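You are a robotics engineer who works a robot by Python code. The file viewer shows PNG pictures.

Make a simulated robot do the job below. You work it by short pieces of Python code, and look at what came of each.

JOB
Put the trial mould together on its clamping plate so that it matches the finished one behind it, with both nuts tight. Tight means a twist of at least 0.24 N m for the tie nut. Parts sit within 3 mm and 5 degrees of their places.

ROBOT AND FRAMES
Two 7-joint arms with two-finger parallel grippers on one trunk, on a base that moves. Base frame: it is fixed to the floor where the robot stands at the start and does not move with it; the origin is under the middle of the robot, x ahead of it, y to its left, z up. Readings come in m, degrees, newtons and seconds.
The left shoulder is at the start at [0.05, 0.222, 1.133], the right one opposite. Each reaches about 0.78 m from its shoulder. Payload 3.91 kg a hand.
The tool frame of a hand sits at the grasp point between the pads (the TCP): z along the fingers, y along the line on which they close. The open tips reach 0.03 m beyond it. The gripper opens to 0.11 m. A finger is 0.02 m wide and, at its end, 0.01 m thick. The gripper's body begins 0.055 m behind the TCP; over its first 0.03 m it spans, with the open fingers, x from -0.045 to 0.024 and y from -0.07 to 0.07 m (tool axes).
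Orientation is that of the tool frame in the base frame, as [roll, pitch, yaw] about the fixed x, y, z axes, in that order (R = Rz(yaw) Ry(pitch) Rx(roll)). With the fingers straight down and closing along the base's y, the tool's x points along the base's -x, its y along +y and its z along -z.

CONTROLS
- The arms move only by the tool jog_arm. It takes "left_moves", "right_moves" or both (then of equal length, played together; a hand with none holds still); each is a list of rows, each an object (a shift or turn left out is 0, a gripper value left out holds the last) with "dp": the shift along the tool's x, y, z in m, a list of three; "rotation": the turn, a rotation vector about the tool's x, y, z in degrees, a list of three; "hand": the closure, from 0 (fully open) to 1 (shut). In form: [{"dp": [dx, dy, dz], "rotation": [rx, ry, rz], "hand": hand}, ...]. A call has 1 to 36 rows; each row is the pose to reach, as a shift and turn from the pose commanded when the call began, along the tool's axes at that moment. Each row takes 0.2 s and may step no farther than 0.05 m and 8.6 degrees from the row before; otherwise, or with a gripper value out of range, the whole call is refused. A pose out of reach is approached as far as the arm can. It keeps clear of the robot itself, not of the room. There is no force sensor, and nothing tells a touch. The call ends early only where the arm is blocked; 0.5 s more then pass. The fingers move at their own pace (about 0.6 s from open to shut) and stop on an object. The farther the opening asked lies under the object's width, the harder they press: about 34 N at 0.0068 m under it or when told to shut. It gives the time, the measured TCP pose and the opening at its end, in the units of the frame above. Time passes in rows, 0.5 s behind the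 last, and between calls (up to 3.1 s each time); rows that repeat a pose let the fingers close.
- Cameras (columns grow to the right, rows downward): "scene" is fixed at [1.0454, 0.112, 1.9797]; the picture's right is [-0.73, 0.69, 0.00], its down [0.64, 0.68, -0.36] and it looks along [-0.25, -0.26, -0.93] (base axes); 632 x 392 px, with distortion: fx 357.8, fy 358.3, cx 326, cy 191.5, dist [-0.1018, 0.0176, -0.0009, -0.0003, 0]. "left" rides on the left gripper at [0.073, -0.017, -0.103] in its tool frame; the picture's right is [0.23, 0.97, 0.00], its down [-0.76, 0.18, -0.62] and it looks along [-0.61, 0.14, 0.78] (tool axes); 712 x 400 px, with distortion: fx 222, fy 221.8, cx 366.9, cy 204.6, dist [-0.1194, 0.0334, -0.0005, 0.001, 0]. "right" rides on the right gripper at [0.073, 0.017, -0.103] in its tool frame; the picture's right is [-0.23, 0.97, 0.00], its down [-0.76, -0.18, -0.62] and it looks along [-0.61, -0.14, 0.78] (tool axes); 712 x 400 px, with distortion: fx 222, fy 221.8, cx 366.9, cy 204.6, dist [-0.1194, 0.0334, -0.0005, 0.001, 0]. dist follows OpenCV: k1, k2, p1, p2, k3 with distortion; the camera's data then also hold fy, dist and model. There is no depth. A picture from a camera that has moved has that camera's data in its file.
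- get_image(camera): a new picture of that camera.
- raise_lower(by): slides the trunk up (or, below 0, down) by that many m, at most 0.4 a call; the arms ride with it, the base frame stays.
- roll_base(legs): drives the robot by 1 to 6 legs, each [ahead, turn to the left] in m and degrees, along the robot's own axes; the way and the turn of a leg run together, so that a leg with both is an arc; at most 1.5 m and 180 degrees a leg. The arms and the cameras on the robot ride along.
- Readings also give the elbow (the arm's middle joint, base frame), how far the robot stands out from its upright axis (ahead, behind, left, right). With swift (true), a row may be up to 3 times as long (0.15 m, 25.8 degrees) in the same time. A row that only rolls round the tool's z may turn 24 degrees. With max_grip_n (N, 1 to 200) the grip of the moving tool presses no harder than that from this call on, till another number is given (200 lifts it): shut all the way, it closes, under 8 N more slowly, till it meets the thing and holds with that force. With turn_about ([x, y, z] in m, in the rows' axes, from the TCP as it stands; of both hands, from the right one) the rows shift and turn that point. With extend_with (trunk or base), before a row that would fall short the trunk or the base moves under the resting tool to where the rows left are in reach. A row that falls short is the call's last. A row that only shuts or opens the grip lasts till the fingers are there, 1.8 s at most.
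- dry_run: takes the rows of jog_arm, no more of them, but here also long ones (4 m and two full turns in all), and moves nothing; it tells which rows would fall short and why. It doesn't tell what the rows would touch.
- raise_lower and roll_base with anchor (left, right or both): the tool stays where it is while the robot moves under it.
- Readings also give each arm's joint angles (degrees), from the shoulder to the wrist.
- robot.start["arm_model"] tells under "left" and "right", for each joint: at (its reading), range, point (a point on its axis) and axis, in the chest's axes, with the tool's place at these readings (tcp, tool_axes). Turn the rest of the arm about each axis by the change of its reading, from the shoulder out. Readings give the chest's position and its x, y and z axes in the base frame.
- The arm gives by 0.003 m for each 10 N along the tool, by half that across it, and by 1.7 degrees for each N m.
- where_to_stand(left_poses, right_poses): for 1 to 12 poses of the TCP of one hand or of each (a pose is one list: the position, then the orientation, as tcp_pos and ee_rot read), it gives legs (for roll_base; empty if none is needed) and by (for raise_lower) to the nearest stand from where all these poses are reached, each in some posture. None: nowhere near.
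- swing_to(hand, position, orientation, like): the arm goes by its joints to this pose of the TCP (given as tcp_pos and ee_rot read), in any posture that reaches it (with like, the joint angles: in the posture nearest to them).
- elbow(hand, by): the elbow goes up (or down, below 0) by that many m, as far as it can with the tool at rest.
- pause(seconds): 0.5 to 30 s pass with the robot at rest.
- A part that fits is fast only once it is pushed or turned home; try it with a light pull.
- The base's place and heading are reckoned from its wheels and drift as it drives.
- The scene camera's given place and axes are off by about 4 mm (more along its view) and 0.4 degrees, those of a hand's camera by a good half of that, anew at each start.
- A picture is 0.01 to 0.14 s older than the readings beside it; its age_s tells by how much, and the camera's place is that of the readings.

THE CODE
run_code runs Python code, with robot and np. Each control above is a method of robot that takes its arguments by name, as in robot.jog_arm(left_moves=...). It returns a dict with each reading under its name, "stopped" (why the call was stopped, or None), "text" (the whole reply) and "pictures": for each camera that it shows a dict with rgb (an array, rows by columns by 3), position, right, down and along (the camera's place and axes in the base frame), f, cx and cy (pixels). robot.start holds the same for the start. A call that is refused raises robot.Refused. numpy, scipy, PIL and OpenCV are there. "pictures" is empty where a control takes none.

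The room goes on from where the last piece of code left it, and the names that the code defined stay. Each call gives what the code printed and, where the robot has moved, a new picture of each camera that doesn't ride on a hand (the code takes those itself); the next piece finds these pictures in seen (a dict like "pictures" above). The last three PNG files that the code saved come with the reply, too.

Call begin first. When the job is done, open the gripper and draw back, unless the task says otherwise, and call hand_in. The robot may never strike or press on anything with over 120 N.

Request:
begin()

```text
The code runs in /workdir/runs/start0.
time_s: 0.0
left_tcp_pos: [0.4026, -0.0283, 1.1607]
left_ee_rot: [179.9, 0.0, -179.8]
left_finger_gap: 0.1102
left_joint angles: [117.1, 6.2, -83.5, 76.6, -65.2, 104.5, -104.7]
left_elbow: [0.3124, 0.2322, 1.2713]
right_tcp_pos: [0.2844, -0.2859, 1.1401]
right_ee_rot: [-180.0, 0.0, 179.9]
right_finger_gap: 0.11
right_joint angles: [-1.2, 119.3, 32.3, 123.5, -48.8, 95.9, -135.3]
right_elbow: [0.0692, -0.4753, 1.2875]
trunk travel left (down, up): [-0.375, 0.107]
robot x, y, heading: [0.0013, -0.0026, -0.2]
stands out: [0.448, 0.293, 0.295, 0.55]
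chest position: [0.0003, 0.0002, 1.1333]
chest axes: [[1.0, 0.0, 0.0], [0.0, 1.0, 0.0], [0.0, 0.0, 1.0]]
at 0 s; pictures: scene
```

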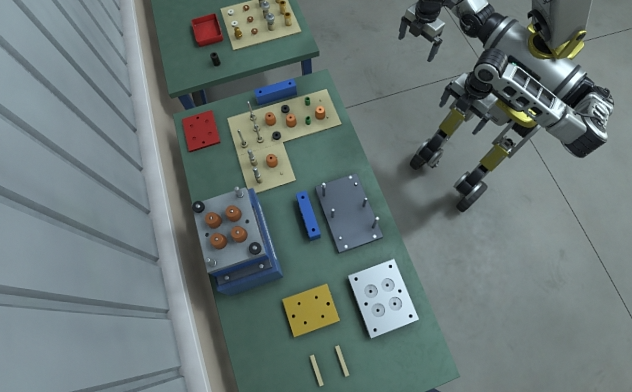

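```python
import numpy as np, cv2, json
from PIL import Image
s=robot.start
for k,v in s.items():
    if k not in('pictures','text'): print(k, v)
print(s['text'])
p=s['pictures']
for c in p:
    print(c,{k:v for k,v in p[c].items() if k!='rgb'})
im=p['scene']['rgb']
Image.fromarray(im).crop((160,60,460,392)).resize((1200,1328),Image.LANCZOS).save('a.png')
for c in ['left','right']:
    r=robot.get_image(camera=c)
    print(r['text'])
    Image.fromarray(r['pictures'][c]['rgb']).save(c+'.png')
```

```text
stopped None
time_s 0.0
left_tcp_pos [0.4026, -0.0283, 1.1607]
left_ee_rot [179.9, 0.0, -179.8]
left_finger_gap 0.1102
left_joint angles [117.1, 6.2, -83.5, 76.6, -65.2, 104.5, -104.7]
left_elbow [0.3124, 0.2322, 1.2713]
right_tcp_pos [0.2844, -0.2859, 1.1401]
right_ee_rot [-180.0, 0.0, 179.9]
right_finger_gap 0.11
right_joint angles [-1.2, 119.3, 32.3, 123.5, -48.8, 95.9, -135.3]
right_elbow [0.0692, -0.4753, 1.2875]
trunk travel left (down, up) [-0.375, 0.107]
robot x, y, heading [0.0013, -0.0026, -0.2]
stands out [0.448, 0.293, 0.295, 0.55]
chest position [0.0003, 0.0002, 1.1333]
chest axes [[1.0, 0.0, 0.0], [0.0, 1.0, 0.0], [0.0, 0.0, 1.0]]
arm_model {'left': {'at': [117.06, 6.2, -83.5, 76.65, -65.21, 104.48, -104.73], 'range': [[-66.0, 170.0], [-23.0, 147.0], [-147.0, 147.0], [2.0, 144.0], [-164.0, 164.0], [-115.0, 115.0], [-172.0, 172.0]], 'point': [[0.05, 0.1578, 0.0], [0.05, 0.2222, 0.0], [0.129, 0.2319, 0.0404], [0.3143, 0.2346, 0.1376], [0.3542, 0.155, 0.1687], [0.4026, -0.0283, 0.2177], [0.4026, -0.0283, 0.1627]], 'axis': [[0.0, -1.0, 0.0], [-0.455, 0.0, 0.8905], [-0.8853, -0.1079, -0.4523], [0.4629, -0.1125, -0.8792], [-0.2473, 0.9361, -0.25], [0.9669, 0.2553, -0.0005], [0.0005, 0.0001, 1.0]], 'slides': [False, False, False, False, False, False, False], 'tcp':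 [0.4025, -0.0284, 0.0277], 'tool_axes': [[-1.0, -0.0011, 0.0005], [-0.0011, 1.0, -0.0001], [-0.0005, -0.0001, -1.0]]}, 'right': {'at': [-1.23, 119.33, 32.25, 123.46, -48.83, 95.85, -135.32], 'range': [[-66.0, 170.0], [-23.0, 147.0], [-147.0, 147.0], [2.0, 144.0], [-164.0, 164.0], [-115.0, 115.0], [-172.0, 172.0]], 'point': [[0.05, -0.1578, 0.0], [0.05, -0.2222, 0.0], [0.0509, -0.3001, 0.0437], [0.0702, -0.4765, 0.1547], [0.1451, -0.4237, 0.1773], [0.2837, -0.2869, 0.1974], [0.2838, -0.2868, 0.1424]], 'axis': [[0.0, -1.0, 0.0], [-0.9998, 0.0, 0.0215], [0.0105, -0.8718, 0.4898], [-0.5176, 0.4143, 0.7486], [0.7079, 0.6988, 0.1027], [-0.7025, 0.7117, -0.0003], [0.0007, 0.0004, -1.0]], 'slides': [False, False, False, False, False, False, False], 'tcp': [0.2839, -0.2868, 0.0074], 'tool_axes': [[-1.0, 0.0008, -0.0007], [0.0008, 1.0, 0.0004], [0.0007, 0.0004, -1.0]]}}
time_s: 0.0
left_tcp_pos: [0.4026, -0.0283, 1.1607]
left_ee_rot: [179.9, 0.0, -179.8]
left_finger_gap: 0.1102
left_joint angles: [117.1, 6.2, -83.5, 76.6, -65.2, 104.5, -104.7]
left_elbow: [0.3124, 0.2322, 1.2713]
right_tcp_pos: [0.2844, -0.2859, 1.1401]
right_ee_rot: [-180.0, 0.0, 179.9]
right_finger_gap: 0.11
right_joint angles: [-1.2, 119.3, 32.3, 123.5, -48.8, 95.9, -135.3]
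right_elbow: [0.0692, -0.4753, 1.2875]
trunk travel left (down, up): [-0.375, 0.107]
robot x, y, heading: [0.0013, -0.0026, -0.2]
stands out: [0.448, 0.293, 0.295, 0.55]
chest position: [0.0003, 0.0002, 1.1333]
chest axes: [[1.0, 0.0, 0.0], [0.0, 1.0, 0.0], [0.0, 0.0, 1.0]]
scene {'position': array([1.0454, 0.112 , 1.9797]), 'right': array([-0.7285,  0.6851,  0.    ]), 'down': array([ 0.6397,  0.6803, -0.3577]), 'along': array([-0.2451, -0.2606, -0.9338]), 'f': 357.8, 'cx': 326.0, 'cy': 191.5, 'fy': 358.3, 'dist': array([-0.1018,  0.0176, -0.0009, -0.0003,  0.    ]), 'model': 'radial', 'age_s': 0.097}
right {'position': array([ 0.2115, -0.2689,  1.2431]), 'right': array([2.272e-01, 9.739e-01, 1.000e-04]), 'down': array([ 0.7607, -0.1776,  0.6244]), 'along': array([ 0.6081, -0.1418, -0.7811]), 'f': 222.0, 'cx': 366.9, 'cy': 204.6, 'fy': 221.8, 'dist': array([-0.1194,  0.0334, -0.0005,  0.001 ,  0.    ]), 'model': 'radial', 'age_s': 0.038}
left {'position': array([ 0.3314, -0.0456,  1.2642]), 'right': array([-2.300e-01,  9.732e-01,  2.000e-04]), 'down': array([0.7612, 0.1798, 0.623 ]), 'along': array([ 0.6063,  0.1435, -0.7822]), 'f': 222.0, 'cx': 366.9, 'cy': 204.6, 'fy': 221.8, 'dist': array([-0.1194,  0.0334, -0.0005,  0.001 ,  0.    ]), 'model': 'radial', 'age_s': 0.043}
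taken
taken
at 0 s; pictures: a.png, left.png, right.png
```

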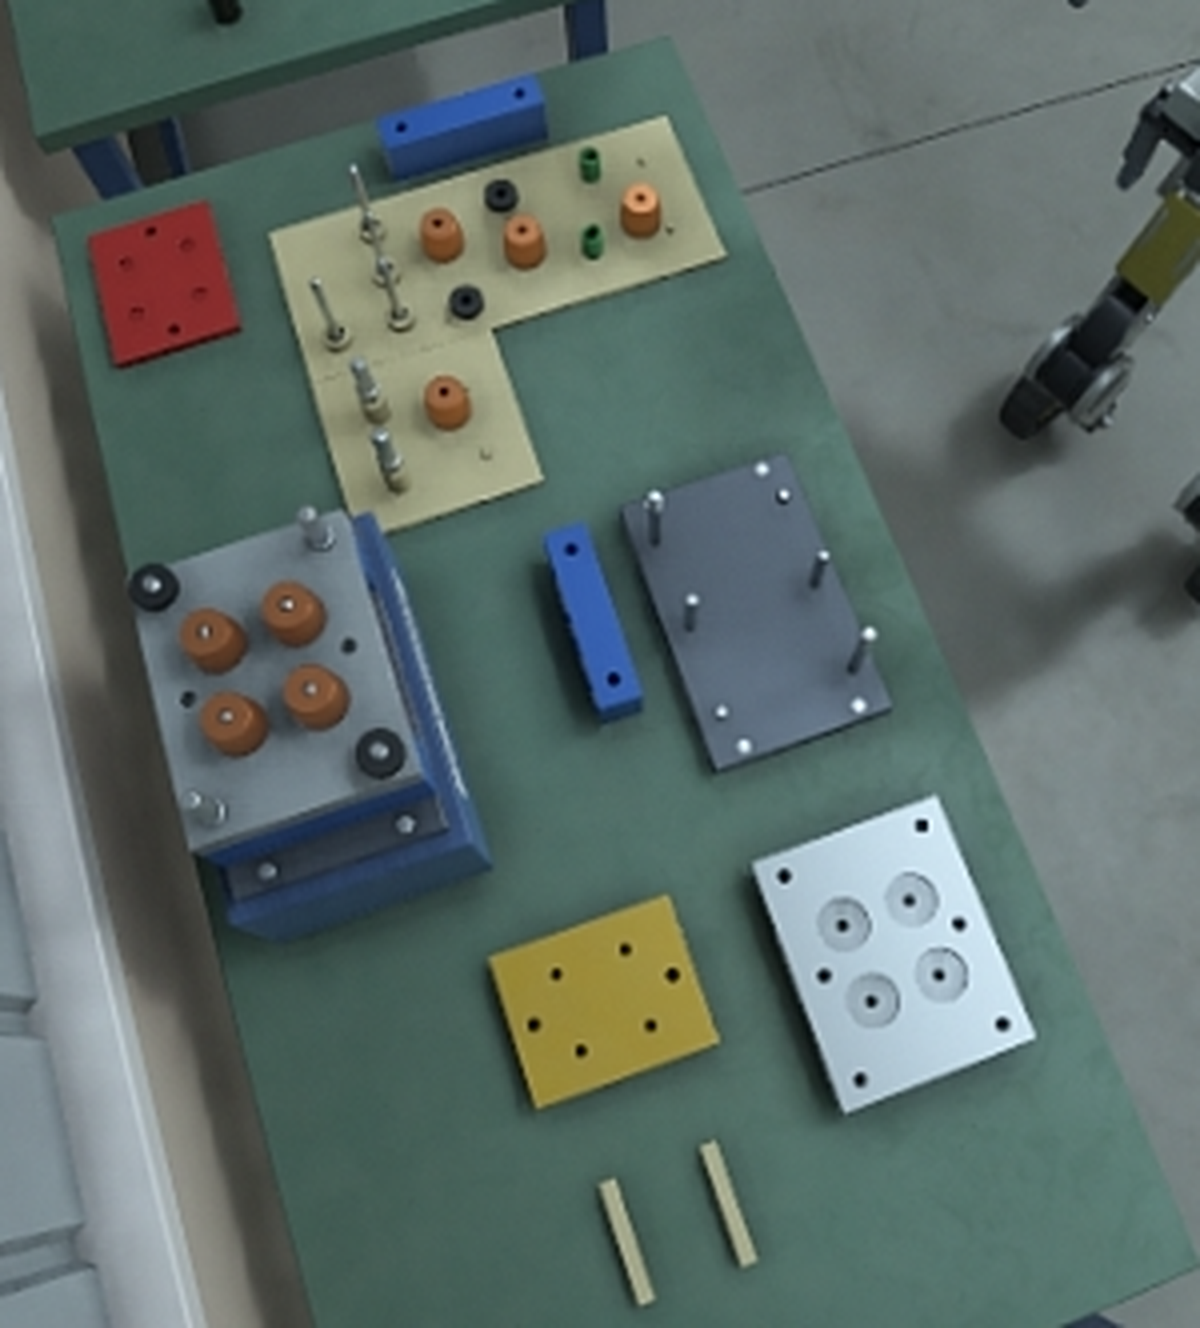

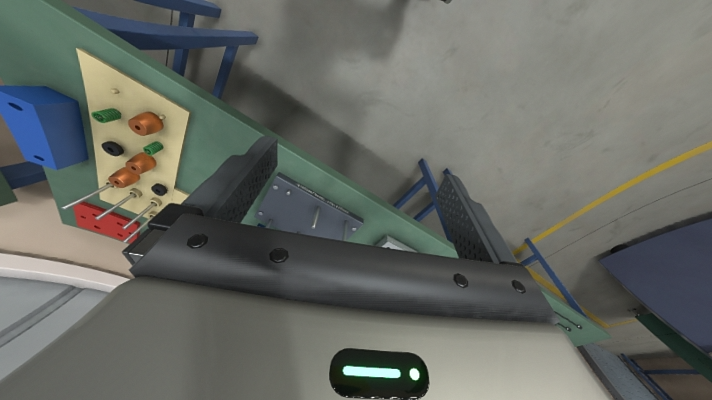

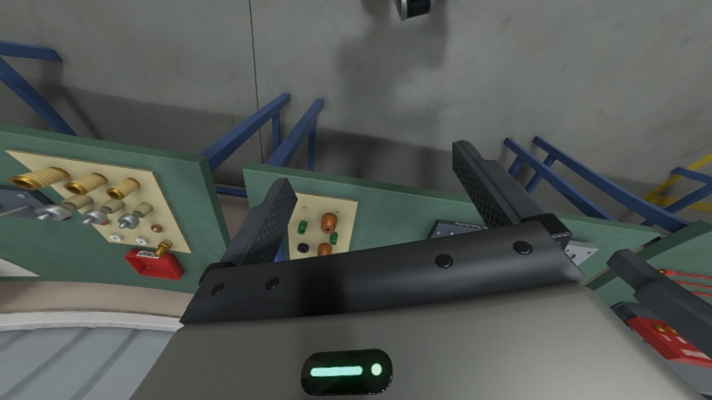

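```python
import time
lib='''
import numpy as np, cv2, pickle, os
from PIL import Image, ImageDraw
from scipy.spatial.transform import Rotation as Rot
from scipy.optimize import least_squares
np.set_printoptions(precision=4,suppress=True,linewidth=160)
def KD(c):
    return np.array([[c['f'],0,c['cx']],[0,c['fy'],c['cy']],[0,0,1.]]),np.array(c['dist'],float)
def CR(c):
    M=np.array([c['right'],c['down'],c['along']],float)
    u,s,v=np.linalg.svd(M); return u@v
def proj(c,P):
    P=np.atleast_2d(np.array(P,float)); q=(P-c['position'])@CR(c).T
    x=q[:,0]/q[:,2];y=q[:,1]/q[:,2];k1,k2,p1,p2,k3=c['dist'];r2=x*x+y*y
    f=1+k1*r2+k2*r2*r2+k3*r2**3
    xd=x*f+2*p1*x*y+p2*(r2+2*x*x);yd=y*f+p1*(r2+2*y*y)+2*p2*x*y
    return np.stack([xd*c['f']+c['cx'],yd*c['fy']+c['cy']],1)
def ray(c,uv):
    K,D=KD(c); uv=np.array(uv,float).reshape(-1,1,2)
    n=cv2.undistortPointsIter(uv,K,D,None,None,(3,100,1e-10)).reshape(-1,2)
    d=np.c_[n,np.ones(len(n))]@CR(c)
    return d/np.linalg.norm(d,axis=1,keepdims=True)
def onz(c,uv,z):
    d=ray(c,uv); t=(z-c['position'][2])/d[:,2]
    return c['position']+d*t[:,None]
def tri(obs):
    A=np.zeros((3,3));b=np.zeros(3)
    for c,uv in obs:
        d=ray(c,uv)[0];M=np.eye(3)-np.outer(d,d);A+=M;b+=M@c['position']
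    P=np.linalg.solve(A,b)
    return P,[float(np.round(np.linalg.norm(proj(c,P)[0]-uv),2)) for c,uv in obs]
def ortho(c,z,xr,yr,res=0.0005,grid=None):
    # image: up = +x, left = +y
    xs=np.arange(xr[1],xr[0],-res);ys=np.arange(yr[1],yr[0],-res)
    Y,X=np.meshgrid(ys,xs)
    P=np.stack([X.ravel(),Y.ravel(),np.full(X.size,z)],1)
    uv=proj(c,P).astype(np.float32).reshape(X.shape+(2,))
    q=((P-c['position'])@CR(c)[2]).reshape(X.shape); uv[q<=0.005]=-10
    im=cv2.remap(c['rgb'],uv[...,0],uv[...,1],cv2.INTER_CUBIC)
    if grid:
        for x in np.arange(np.ceil(xr[0]/grid)*grid,xr[1],grid):
            r=int(round((xr[1]-x)/res));cv2.line(im,(0,r),(8,r),(255,255,0),1);cv2.putText(im,'%.3f'%x,(10,r+4),0,0.4,(255,255,0),1)
            for y in np.arange(np.ceil(yr[0]/grid)*grid,yr[1],grid):
                cv2.drawMarker(im,(int(round((yr[1]-y)/res)),r),(255,255,0),0,5,1)
        for y in np.arange(np.ceil(yr[0]/grid)*grid,yr[1],grid):
            r=int(round((yr[1]-y)/res));cv2.line(im,(r,0),(r,8),(255,255,0),1);cv2.putText(im,'%.3f'%y,(r-20,20),0,0.4,(255,255,0),1)
    return im
def save(im,name): Image.fromarray(im).save(name)
def zoom(c,box,s=4,name=None,ticks=20):
    im=c['rgb'] if isinstance(c,dict) else c
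    x0,y0,x1,y1=box
    o=cv2.resize(im[y0:y1,x0:x1],None,fx=s,fy=s,interpolation=cv2.INTER_CUBIC)
    if ticks:
        for x in range(-(-x0//ticks)*ticks,x1,ticks):
            u=int((x-x0+.5)*s);cv2.line(o,(u,0),(u,8),(255,255,0),1);cv2.putText(o,str(x),(u-12,20),0,0.4,(255,255,0),1)
        for y in range(-(-y0//ticks)*ticks,y1,ticks):
            u=int((y-y0+.5)*s);cv2.line(o,(0,u),(8,u),(255,255,0),1);cv2.putText(o,str(y),(10,u+4),0,0.4,(255,255,0),1)
    if name: save(o,name)
    return o
'''
open('lib.py','w').write(lib); exec(lib)
S0=robot.start['pictures']['scene']
L0=robot.get_image(camera='left')['pictures']['left'];R0=robot.get_image(camera='right')['pictures']['right']
def sc(u,v): return (160+(u+.5)/4-.5,60+(v+.5)/4-.5)
print(tri([(S0,sc(668,117)),(L0,(76,48))]))
print(tri([(S0,sc(726,255)),(L0,(189,112)),(R0,(358,202))]))
print(tri([(S0,sc(787,453)),(L0,(279,173)),(R0,(437,220))]))
print(tri([(S0,sc(668,35)),(R0,(244,169))]))
```

```text
(array([ 0.4508, -0.5169,  0.8352]), [0.25, 1.43])
(array([ 0.5179, -0.3643,  0.8342]), [0.53, 0.75, 1.12])
(array([ 0.6199, -0.1829,  0.8348]), [0.69, 0.73, 0.65])
(array([ 0.3776, -0.5921,  0.8237]), [0.83, 1.53])
at 0 s; pictures: none, as the robot has not moved
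```

```python
save(ortho(S0,0.83,(0.3,1.5),(-0.9,0.7),0.0012,grid=0.1),'a.png')
print(onz(S0,[sc(668,35),sc(55,218),(459,377),(237,391)],0.825))
```

```text
[[ 0.3769 -0.5951  0.825 ]
 [ 0.953  -0.8466  0.825 ]
 [ 0.8592  0.4949  0.825 ]
 [ 1.3634  0.0681  0.825 ]]
at 0 s; pictures: a.png
```

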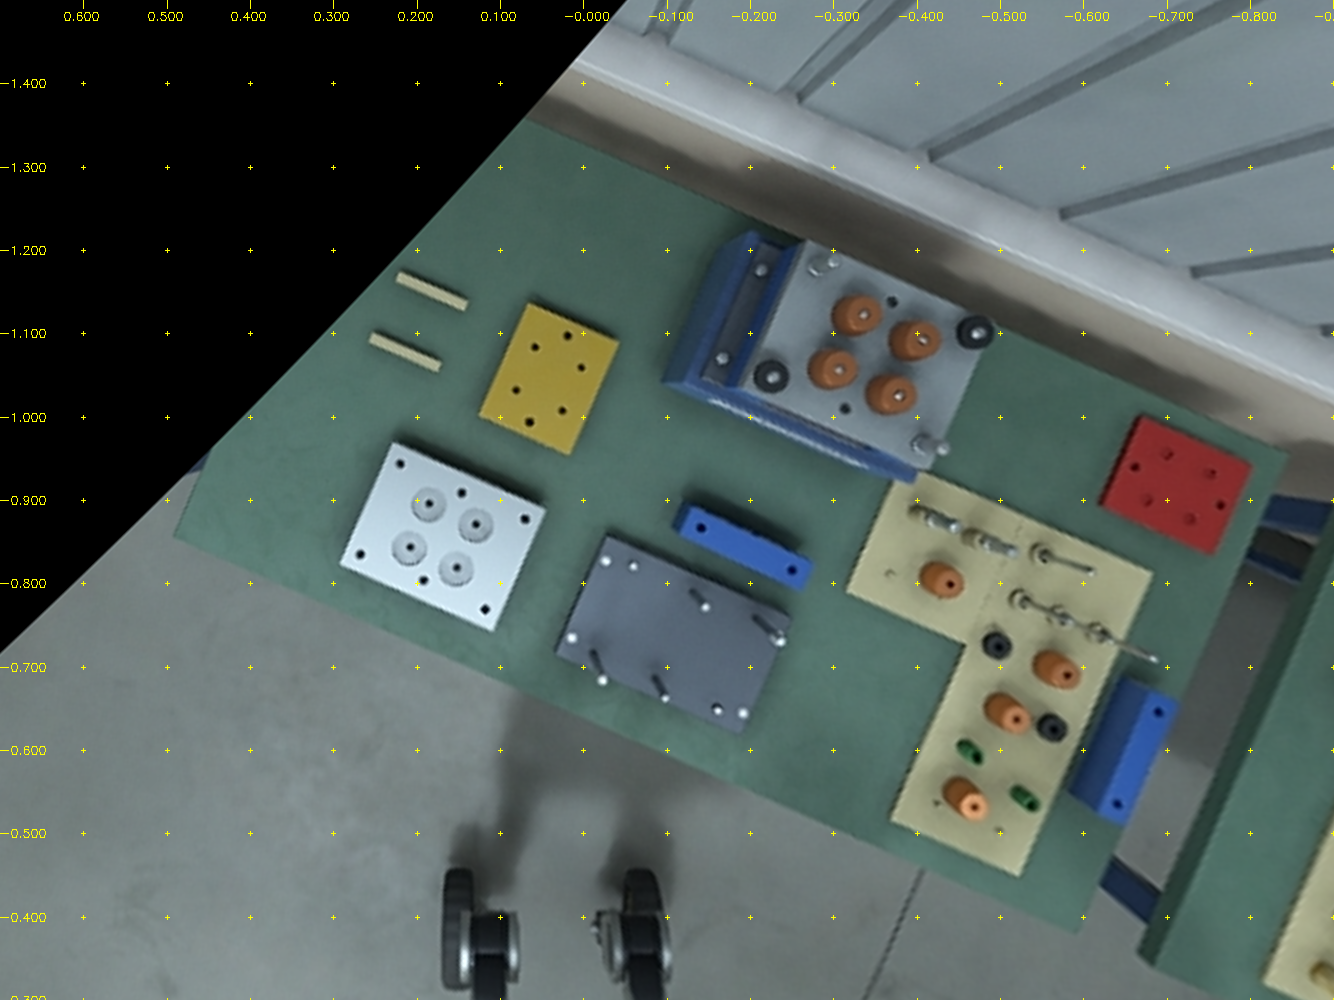

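```python
zoom(S0,(380,0,632,230),5,'a.png')
print(onz(S0,[(428,157),(470,192)],0.08))
print(proj(S0,[[0,0,0],[0,0,0.5],[0,0,0.825],[0,0,1.133],[0.05,0.222,1.133],[0.4026,-0.0283,1.1607],[0.2844,-0.2859,1.1401]]))
print([m for m in dir(robot) if not m.startswith('_')])
```

```text
[[-0.0466 -0.1617  0.08  ]
 [-0.0572  0.1546  0.08  ]]
[[439.5981 185.3604]
 [470.2623 145.9475]
 [500.2818 106.8025]
 [541.7468  51.8115]
 [592.8133 104.7816]
 [462.1288 113.1524]
 [417.5991  42.5567]]
['Refused', 'start']
at 0 s; pictures: a.png
```

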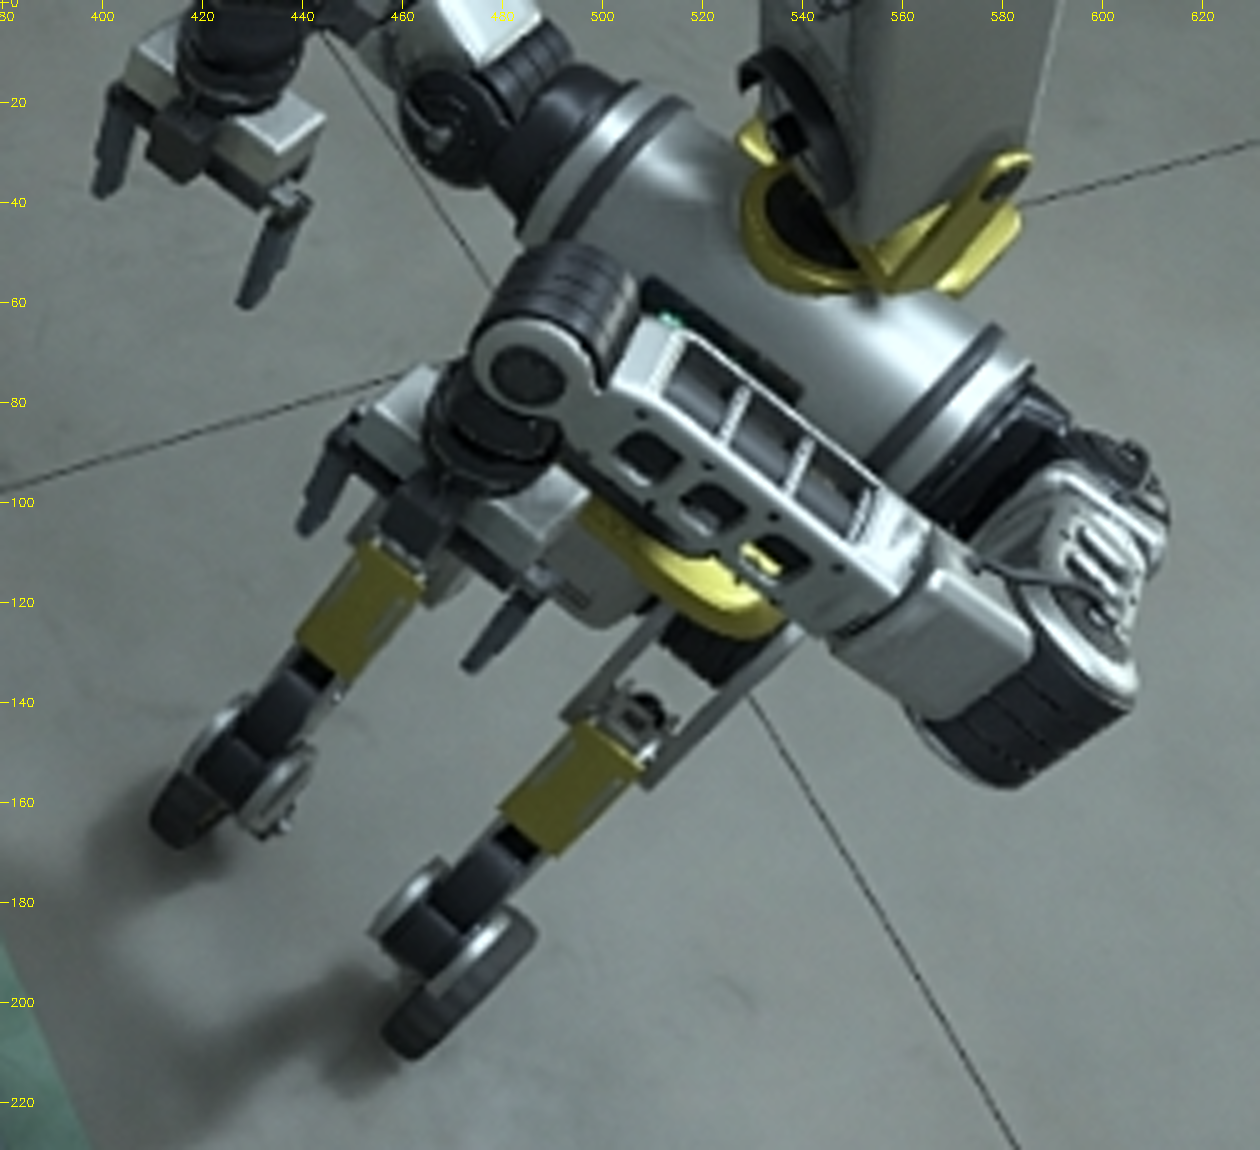

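```python
lib2='''
def Rz(a): return Rot.from_euler('z',a,degrees=True).as_matrix()
def Ry(a): return Rot.from_euler('y',a,degrees=True).as_matrix()
def Rx(a): return Rot.from_euler('x',a,degrees=True).as_matrix()
def rpy2R(r): return Rot.from_euler('xyz',r,degrees=True).as_matrix()
def R2rpy(R): return Rot.from_matrix(R).as_euler('xyz',degrees=True)
def rv(R): return np.degrees(Rot.from_matrix(R).as_rotvec())
def RV(v): return Rot.from_rotvec(np.radians(v)).as_matrix()
A=lambda *a: np.array(a[0] if len(a)==1 else a,float)
DOWN=np.diag([-1.,1,-1])
def down(yaw=0,tilt=0):
    # fingers down, tilted so that they point toward heading yaw by tilt; camera on the near/under side
    return Rz(yaw)@Ry(-tilt)@DOWN
def downc(yaw=0,tilt=0):
    # same, but camera on the far/upper side
    return down(yaw,tilt)@Rz(180)
def b2t(p,F=None):
    F=F or G['F']; return (A(p)-F[0])@Rz(F[1])
def t2b(p,F=None):
    F=F or G['F']; return A(p)@Rz(F[1]).T+F[0]
def upd(r):
    if 'left_tcp_pos' in r: G['r']=r
    return r
def pose(h,r=None):
    r=r or G['r']
    return b2t(r[h+'_tcp_pos']),Rz(-G['F'][1])@rpy2R(r[h+'_ee_rot'])
def gap(h): return G['r'][h+'_finger_gap']
def joints(h): return A(G['r'][h+'_joint angles'])
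def camT(c,F):
    d=dict(c);d['position']=b2t(c['position'],F)
    for k in('right','down','along'): d[k]=Rz(-F[1])@A(c[k])
    return d
def snap(h,tag=None):
    r=robot.get_image(camera=h);c=r['pictures'][h]
    if h=='scene': return camT(c,G['FS'])
    d=camT(c,G['F']);d['h']=h
    M=CR(d); Rc,pc=NOM[h]
    d['tR']=M.T@Rc; d['tp']=d['position']-d['tR']@pc
    d['gap']=gap(h); d['ep']=G['ep']
    d=recam(d)
    G['n']=G.get('n',0)+1; d['id']=G['n']; PICS[G['n']]=d
    if tag: PICS[tag]=d
    return d
def recam(d):
    Rc,pc=CAL[d['h']]
    d['position']=d['tp']+d['tR']@pc
    M=Rc@d['tR'].T
    d['right'],d['down'],d['along']=M
    return d
def status():
    r=G['r']
    for h in('left','right'):
        p,R=pose(h);print(h,p,'z',R[:,2].round(3),'y',R[:,1].round(3),'gap',gap(h),'q',joints(h),'elb',b2t(r[h+'_elbow']).round(3))
    b=r['robot x, y, heading'];print('base',b2t([b[0],b[1],0])[:2],round(b[2]-G['F'][1],2),'chest',b2t(r['chest position']),'out',r['stands out'],'t',r['time_s'])
def mkrows(p0,R0,wps,n_list,hands):
    rows=[];pa,Ra=p0,R0
    for (p,R),n,hd in zip(wps,n_list,hands):
        w=rv(Ra.T@R)
        for i in range(1,n+1):
            f=i/n;pp=pa+(p-pa)*f;RR=Ra@RV(w*f)
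            row={'dp':[float(x) for x in R0.T@(pp-p0)],'rotation':[float(x) for x in rv(R0.T@RR)]}
            if hd is not None: row['hand']=float(hd)
            rows.append(row)
        pa,Ra=p,R
    return rows
def nsteps(pa,Ra,p,R,v,w):
    return max(1,int(np.ceil(max(np.linalg.norm(p-pa)/v,np.linalg.norm(rv(Ra.T@R))/w)-1e-6)))
def resync(h):
    CMD[h]=pose(h)
def jog(targets,v=0.03,w=7,quiet=False,hold=0,**kw):
    # targets: {hand:(p,R,grip)}; from the commanded pose
    st={h:CMD[h] for h in targets}
    tg={h:(st[h][0] if t[0] is None else A(t[0]),st[h][1] if t[1] is None else t[1],t[2]) for h,t in targets.items()}
    N=max(nsteps(*st[h],tg[h][0],tg[h][1],v,w) for h in tg)
    done=0
    while done<N:
        n=min(N-done,max(1,min(34,int(150/w)))); f=(done+n)/N; args={};ends={}
        for h in tg:
            p=st[h][0]+(tg[h][0]-st[h][0])*f;R=st[h][1]@RV(rv(st[h][1].T@tg[h][1])*f)
            rows=mkrows(*CMD[h],[(p,R)],[n],[tg[h][2]])
            if done+n==N: rows+= [rows[-1]]*min(hold,36-n)
            args[h+'_moves']=rows;ends[h]=(p,R)
        r=upd(robot.jog_arm(**args,**kw));done+=n
        if r['stopped']:
            print('STOPPED:',r['stopped'])
            for h in tg: resync(h)
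            G['stop']=r['stopped']
            return False
        for h in tg: CMD[h]=ends[h]
    G['stop']=None
    if not quiet:
        for h in tg: print(h,'at',pose(h)[0],'err mm',err(h)[0].round(1),'deg',err(h)[1].round(1),'gap',gap(h))
    return True
def err(h):
    p,R=pose(h);return (p-CMD[h][0])*1000,rv(R@CMD[h][1].T)
def mv(h,p=None,R=None,g=None,**kw): return jog({h:(p,R,g)},**kw)
def rel(h,d,**kw): return mv(h,CMD[h][0]+A(d),**kw)
def opening(wd): return float(np.clip(1-wd/0.11,0,1))
def grip(h,wd,**kw): return mv(h,g=opening(wd),**kw)
def swing(h,p,R,like=None):
    kw={} if like is None else {'like':[float(x) for x in like]}
    r=upd(robot.swing_to(hand=h,position=[float(x) for x in t2b(p)],orientation=[float(x) for x in R2rpy(Rz(G['F'][1])@R)],**kw))
    if r['stopped']: print('STOPPED',r['stopped']);resync(h)
    else: CMD[h]=(A(p),R)
    print(h,'swung',pose(h)[0],'err',err(h)[0].round(1),err(h)[1].round(1),'q',joints(h))
    return r
def dry(h,wps):
    p0,R0=CMD[h]
    rows=mkrows(p0,R0,[(A(p),R) for p,R in wps],[1]*len(wps),[None]*len(wps))
    r=robot.dry_run(**{h+'_moves':rows});return r['text']
def trunk(by,**kw):
    z0=G['r']['chest position'][2]
    r=upd(robot.raise_lower(by=float(by),**kw))
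    if r['stopped']: print('STOPPED',r['stopped'])
    resync('left');resync('right');return r
def drive(legs,**kw):
    r=upd(robot.roll_base(legs=[[float(a),float(b)] for a,b in legs],**kw))
    if r['stopped']: print('STOPPED',r['stopped'])
    G['ep']+=1
    resync('left');resync('right');return r
'''
open('lib2.py','w').write(lib2); exec(lib2)
G={'F':(A(0.74,-0.11,0),-23.85),'ep':0};G['FS']=G['F'];G['r']=robot.start;CMD={};PICS={}
NOM={}
for h,c in(('left',L0),('right',R0)):
    Rt=rpy2R(robot.start[h+'_ee_rot']);pt=A(robot.start[h+'_tcp_pos'])
    NOM[h]=(CR(c)@Rt,Rt.T@(c['position']-pt));print(NOM[h])
CAL=dict(NOM)
resync('left');resync('right');status()
r=robot.get_image(camera='left');print(r.keys())
print(robot.dry_run(right_moves=[{'dp':[0,0,0],'rotation':[0,0,90]},{'dp':[0,0,0],'rotation':[0,0,180]}])['text'])
print(robot.dry_run(right_moves=[{'dp':[0,0,0],'rotation':[0,0,-90]},{'dp':[0,0,0],'rotation':[0,0,-180]}])['text'])
```

```text
(array([[ 0.2266,  0.974 ,  0.0015],
       [-0.7619,  0.1782, -0.6227],
       [-0.6068,  0.14  ,  0.7824]]), array([ 0.0713, -0.0169, -0.1035]))
(array([[-0.2255,  0.9742, -0.0001],
       [-0.761 , -0.1762, -0.6244],
       [-0.6083, -0.1407,  0.7811]]), array([ 0.0729,  0.0169, -0.103 ]))
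left [-0.3416 -0.0617  1.1607] z [-0.001  0.002 -1.   ] y [-0.408  0.913  0.002] gap 0.1102 q [ 117.1    6.2  -83.5   76.6  -65.2  104.5 -104.7] elb [-0.529  0.14   1.271]
right [-0.3456 -0.3451  1.1401] z [ 0. -0. -1.] y [-0.403  0.915 -0.   ] gap 0.11 q [  -1.2  119.3   32.3  123.5  -48.8   95.9 -135.3] elb [-0.466 -0.605  1.288]
base [-0.719  -0.2005] 23.65 chest [-0.7211 -0.1983  1.1333] out [0.448, 0.293, 0.295, 0.55] t 0.0
dict_keys(['stopped', 'text', 'taken', 'pictures'])
every row is in reach
right hand would fall short: row 1, 2 (row 1: joint 6, 7 at its end (1 is at the shoulder); short by 0.001 m and 38.0 degrees; another posture of the arm reaches the last pose; with extend_with the robot looks for a place from which the rows are in reach)
at 0 s; pictures: scene
```

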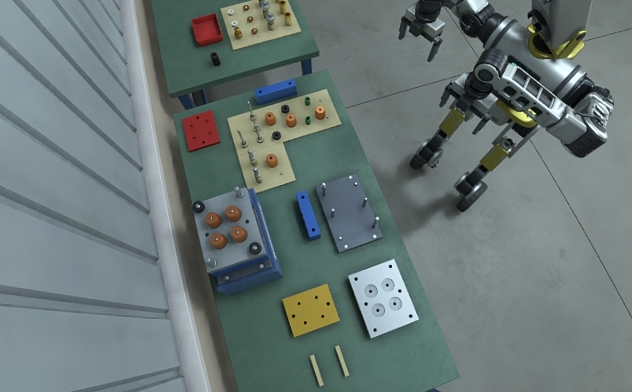

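```python
def nomR(s):
    al=A(-0.608,s*0.141,0.781);rt=A(s*0.2255,0.9742,0);al/=np.linalg.norm(al);rt-=al*(rt@al);rt/=np.linalg.norm(rt)
    return np.array([rt,np.cross(al,rt),al])
NOM={'left':(nomR(1),A(0.073,-0.017,-0.103)),'right':(nomR(-1),A(0.073,0.017,-0.103))};CAL=dict(NOM)
p,R=CMD['right']
mv('right',p,R@Rz(90));c=snap('right');print(c['tp']-pose('right')[0],rv(c['tR']@pose('right')[1].T))
mv('right',p+A(0.05,0.05,0),R@Rz(179));c=snap('right');print(c['tp']-pose('right')[0],rv(c['tR']@pose('right')[1].T))
save(c['rgb'],'a.png');status()
c=snap('left');print(c['tp']-pose('left')[0],rv(c['tR']@pose('left')[1].T))
```

```text
right at [-0.3463 -0.3471  1.1388] err mm [-0.8 -2.  -1.3] deg [ 0.1  0.1 -0.3] gap 0.11
[0.0016 0.0006 0.0016] [-0.0706  0.0689  0.0353]
right at [-0.2956 -0.2963  1.1403] err mm [-0.1 -1.2  0.2] deg [ 0.1  0.2 -0. ] gap 0.11
[0.0013 0.0024 0.0014] [-0.1686 -0.0222 -0.066 ]
left [-0.3415 -0.0618  1.1606] z [-0.001  0.002 -1.   ] y [-0.408  0.913  0.002] gap 0.1102 q [ 117.     6.2  -83.5   76.8  -65.2  104.4 -104.7] elb [-0.529  0.14   1.271]
right [-0.2956 -0.2963  1.1403] z [-0.003  0.002 -1.   ] y [ 0.419 -0.908 -0.003] gap 0.11 q [-12.2 135.2  31.2 111.8 -44.4  84.7  36.3] elb [-0.445 -0.541  1.346]
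base [-0.719  -0.2005] 23.65 chest [-0.7214 -0.1983  1.1336] out [0.451, 0.293, 0.295, 0.499] t 6.1
[0.0014 0.0006 0.0004] [-0.1362  0.0334  0.0511]
at 6 s; pictures: scene, a.png
```

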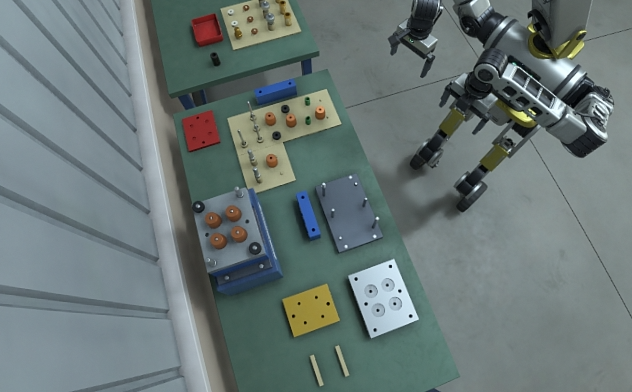

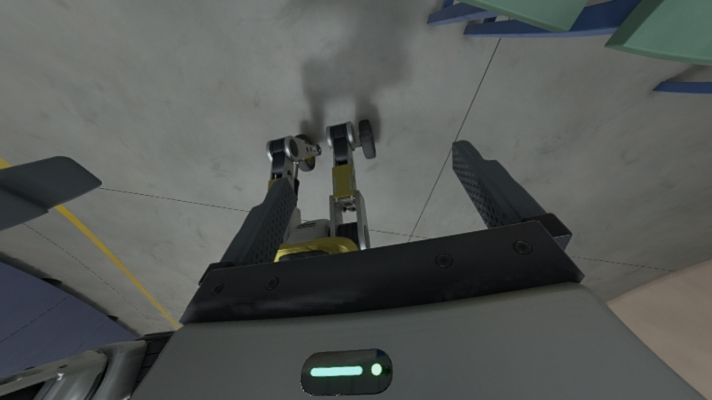

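```python
c1=PICS[2]
p,R=CMD['right']
R2=R@Ry(-25)
p2=p+A(0.0,-0.05,-0.12)
print(dry('right',[(p2,R2)]))
mv('right',p2,R2);c2=snap('right');print(c2['tp']-pose('right')[0],rv(c2['tR']@pose('right')[1].T))
zoom(c2,(100,0,600,300),2,'a.png',50);zoom(c1,(200,100,450,300),4,'b.png');status()
```

```text
every row is in reach
right at [-0.2953 -0.3478  1.02  ] err mm [ 0.3 -2.7 -0.1] deg [0.3 0.2 0. ] gap 0.11
[-0.0006  0.0013 -0.0003] [-0.1275 -0.1276 -0.1111]
left [-0.3417 -0.0617  1.1608] z [-0.001  0.002 -1.   ] y [-0.408  0.913  0.002] gap 0.1102 q [ 117.1    6.2  -83.5   76.6  -65.2  104.5 -104.7] elb [-0.529  0.14   1.271]
right [-0.2953 -0.3478  1.02  ] z [-0.388 -0.173 -0.906] y [ 0.419 -0.908 -0.006] gap 0.11 q [-31.2 133.   22.5 108.5 -45.5  87.4  27.8] elb [-0.387 -0.527  1.304]
base [-0.719  -0.2005] 23.65 chest [-0.7206 -0.1992  1.1328] out [0.469, 0.293, 0.295, 0.509] t 7.6
at 8 s; pictures: scene, a.png, b.png
```

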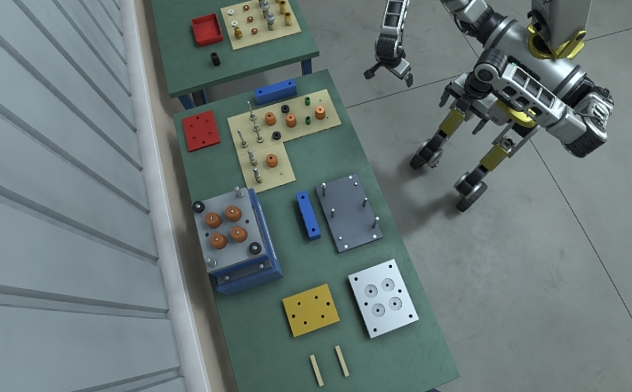

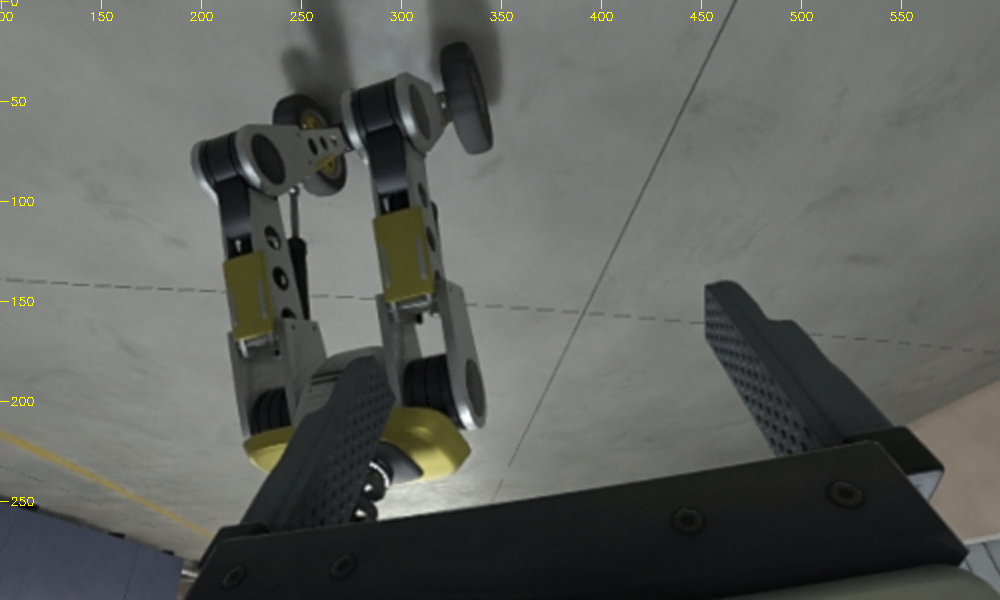

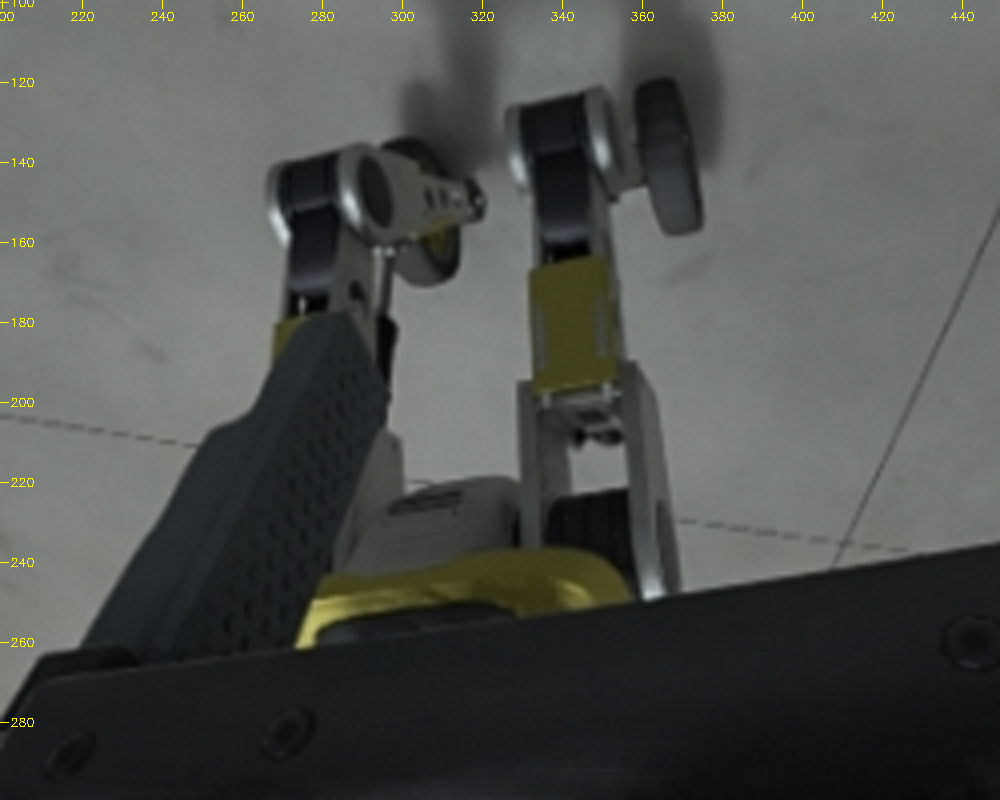

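```python
ST=camT(S0,G['FS'])
def tb(o):
    P,e=tri(o);print(t2b(P),e)
tb([(c1,(340,127)),(c2,(287,47)),(ST,(423,153))])
tb([(c1,(342,196)),(c2,(303,149)),(ST,(458,112))])
tb([(c1,(341,165)),(c2,(299,105)),(ST,(444,131))])
tb([(c2,(223,220)),(ST,(527,126))])
tb([(c1,(345,238)),(c2,(317,205))])
for nm,P in dict(red=(0.92,-0.71),blue2=(0.6,-0.63),pin=(0.83,-0.55),core=(0.86,0.17),yel=(1.05,0.04),model=(1.03,-0.28),e1=(0.377,-0.595),e2=(0.859,0.495),e3=(0.953,-0.8466)).items(): print(nm,b2t([*P,0]))
```

```text
[ 0.1929 -0.1308  0.4952] [0.9, 1.16, 0.22]
[ 0.0535 -0.1209  0.7061] [1.13, 0.82, 0.36]
[ 0.0973 -0.1215  0.595 ] [1.28, 1.33, 0.31]
[0.0027 0.1256 0.835 ] [0.7, 0.48]
[-0.0051 -0.1289  0.8314] [2.86, 3.28]
red [ 0.4072 -0.476   0.    ]
blue2 [ 0.0822 -0.5322  0.    ]
pin [ 0.2602 -0.366   0.    ]
core [-0.0035  0.3046  0.    ]
yel [0.2229 0.2625 0.    ]
model [ 0.334  -0.0382  0.    ]
e1 [-0.1359 -0.5904  0.    ]
e2 [-0.1358  0.6015  0.    ]
e3 [ 0.4927 -0.5876  0.    ]
at 8 s; pictures: none, as the robot has not moved
```

```python
p,R=CMD['right']
mv('right',A(-0.30,-0.35,1.15),down(23.7)@Rz(179))
mv('right',None,down(23.7)@Rz(90));mv('right',None,down(23.7))
drive([[0.37,0],[0,-23.65]]);status()
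cl=snap('left');cr=snap('right');save(np.vstack([cl['rgb'],cr['rgb']]),'a.png')
```

```text
right at [-0.3015 -0.3504  1.1506] err mm [-1.5 -0.4  0.6] deg [-0.   0.3 -0.1] gap 0.11
right at [-0.3016 -0.3504  1.1509] err mm [-1.6 -0.4  0.9] deg [ 0.3 -0.3  0.2] gap 0.11
right at [-0.3018 -0.3509  1.1504] err mm [-1.8 -0.9  0.4] deg [0.3 0.  0.1] gap 0.11
left [ 0.0215 -0.0749  1.1615] z [ 0. -0. -1.] y [-0.003  1.    -0.   ] gap 0.1102 q [ 117.1    6.2  -83.5   76.7  -65.2  104.5 -104.7] elb [-0.066  0.188  1.272]
right [-0.0566 -0.3558  1.1495] z [ 0.002  0.005 -1.   ] y [0.004 1.    0.005] gap 0.11 q [ -21.8  114.1   52.7  113.6  -56.8  104.8 -136.4] elb [-0.27  -0.533  1.255]
base [-0.3815 -0.0489] -0.15 chest [-0.3814 -0.0459  1.134 ] out [0.447, 0.293, 0.295, 0.558] t 18.9
at 19 s; pictures: scene, a.png
```

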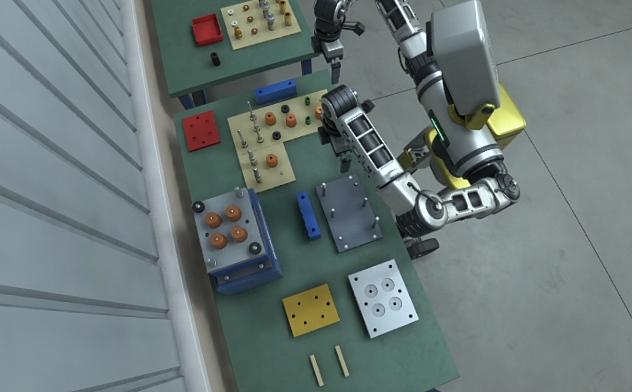

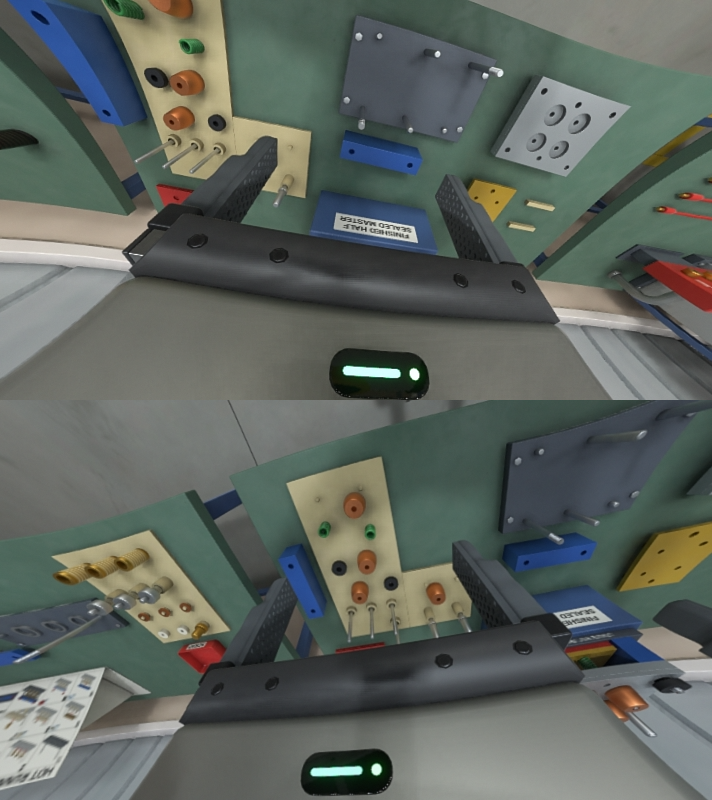

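```python
def plane(c,o,ex,ey,w,h,res,grid=None):
    # o: top-left point, ex: right, ey: down
    a=np.arange(0,w,res);b=np.arange(0,h,res);Aa,Bb=np.meshgrid(a,b)
    P=A(o)+Aa[...,None]*A(ex)+Bb[...,None]*A(ey)
    uv=proj(c,P.reshape(-1,3)).astype(np.float32).reshape(Aa.shape+(2,))
    return cv2.remap(c['rgb'],uv[...,0],uv[...,1],cv2.INTER_CUBIC)
def look(c,target,fov=40,size=(900,700),up=(0,0,1)):
    z=A(target)-c['position'];z/=np.linalg.norm(z);x=np.cross(z,A(up));x/=np.linalg.norm(x);y=np.cross(z,x)
    t=np.tan(np.radians(fov/2));hh=t*size[1]/size[0]
    return plane(c,c['position']+z-x*t-y*hh,x,y,2*t,2*hh,2*t/size[0])[:size[1],:size[0]]
mv('right',A(-0.08,-0.42,1.17))
P=A(0.12,-0.03,1.08);R=down(0,55)
print(dry('left',[(P,R)]))
mv('left',P,R);c=snap('left');status()
save(np.ascontiguousarray(c['rgb'][::-1,::-1]),'a.png');save(look(c,(0.27,-0.04,0.98),70,(1200,900)),'b.png')
```

```text
right at [-0.0811 -0.42    1.1703] err mm [-1.1  0.   0.3] deg [-0.  -0.1  0. ] gap 0.11
every row is in reach
left at [ 0.1211 -0.0305  1.079 ] err mm [ 1.1 -0.5 -1. ] deg [-0.1 -0.  -0. ] gap 0.1102
left [ 0.1211 -0.0305  1.079 ] z [ 0.819 -0.001 -0.574] y [ 0.     1.    -0.002] gap 0.1102 q [ 114.5   18.1 -104.3  111.  -126.1   80.2  -80.1] elb [-0.067  0.25   1.25 ]
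right [-0.0804 -0.4201  1.1701] z [ 0.003  0.003 -1.   ] y [0.003 1.    0.003] gap 0.11 q [  -9.   106.1   45.   109.6  -60.1  115.6 -145.4] elb [-0.302 -0.549  1.226]
base [-0.3815 -0.0489] -0.15 chest [-0.381  -0.0459  1.1336] out [0.532, 0.293, 0.354, 0.572] t 21.9
at 22 s; pictures: scene, a.png, b.png
```

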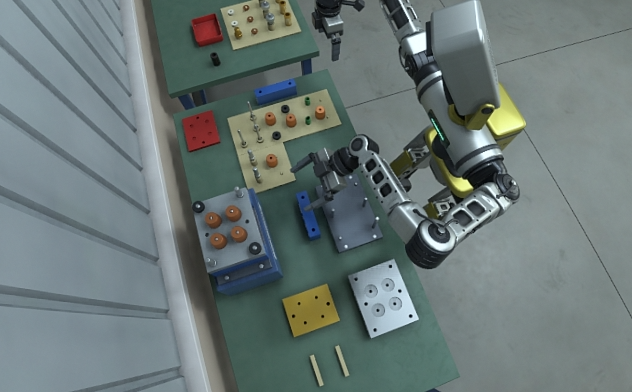

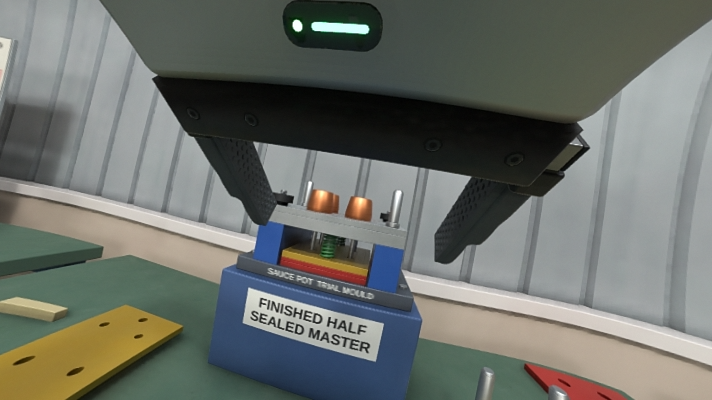

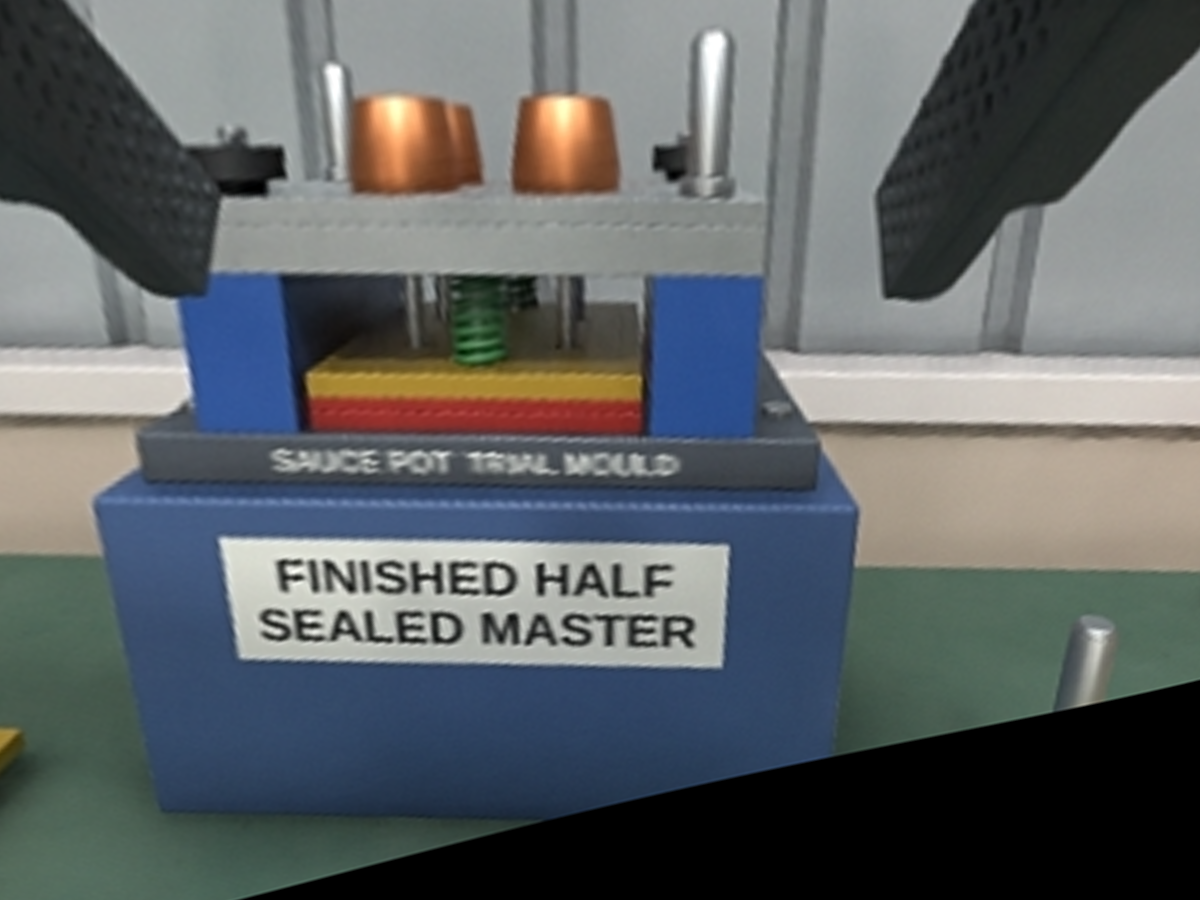

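```python
PICS['m1']=c
ims=[]
P=A(0.10,0.16,1.02);R=down(25,45)
print(dry('left',[(P+A(0,0,0.06),R),(P,R)]))
mv('left',P+A(0,0,0.06),R);mv('left',P,R);c=snap('left','y1');status()
save(np.ascontiguousarray(c['rgb'][::-1,::-1]),'a.png');save(look(c,(0.22,0.3,0.84),60,(1200,700)),'b.png')
P=A(0.12,-0.42,1.06);R=down(-10,45)
print(dry('right',[(P,R)]))
mv('right',P,R);c=snap('right','r1');status()
save(np.ascontiguousarray(c['rgb'][::-1,::-1]),'c.png')
```

```text
every row is in reach
left at [0.1003 0.1608 1.0799] err mm [ 0.3  0.8 -0.1] deg [ 0.1  0.  -0.2] gap 0.1102
left at [0.1006 0.1594 1.0175] err mm [ 0.6 -0.6 -2.5] deg [ 0.1 -0.1 -0.2] gap 0.1102
left [0.1006 0.1594 1.0175] z [ 0.643  0.298 -0.706] y [-0.42   0.908  0.001] gap 0.1102 q [ 113.6   43.4 -112.6  122.1 -122.9   86.5  -74.2] elb [-0.116  0.369  1.217]
right [-0.0807 -0.4201  1.1703] z [ 0.003  0.002 -1.   ] y [0.003 1.    0.002] gap 0.11 q [  -9.   106.2   45.1  109.5  -60.1  115.6 -145.4] elb [-0.302 -0.547  1.224]
base [-0.3815 -0.0489] -0.15 chest [-0.3811 -0.0457  1.131 ] out [0.534, 0.293, 0.481, 0.572] t 24.6
every row is in reach
right at [ 0.12   -0.4217  1.0584] err mm [-0.  -1.7 -1.6] deg [-0.1  0.2  0.2] gap 0.11
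left [0.1017 0.1603 1.0188] z [ 0.639  0.3   -0.708] y [-0.422  0.906  0.002] gap 0.1102 q [ 113.6   43.3 -112.6  121.9 -122.8   86.5  -74.3] elb [-0.117  0.367  1.217]
right [ 0.12   -0.4217  1.0584] z [ 0.694 -0.122 -0.71 ] y [ 0.17   0.985 -0.002] gap 0.11 q [ -31.3  109.8   33.9  114.6 -111.3   55.  -121.9] elb [-0.26  -0.543  1.218]
base [-0.3815 -0.0489] -0.15 chest [-0.3811 -0.0455  1.131 ] out [0.539, 0.293, 0.481, 0.569] t 26.7
at 27 s; pictures: scene, a.png, b.png, c.png
```

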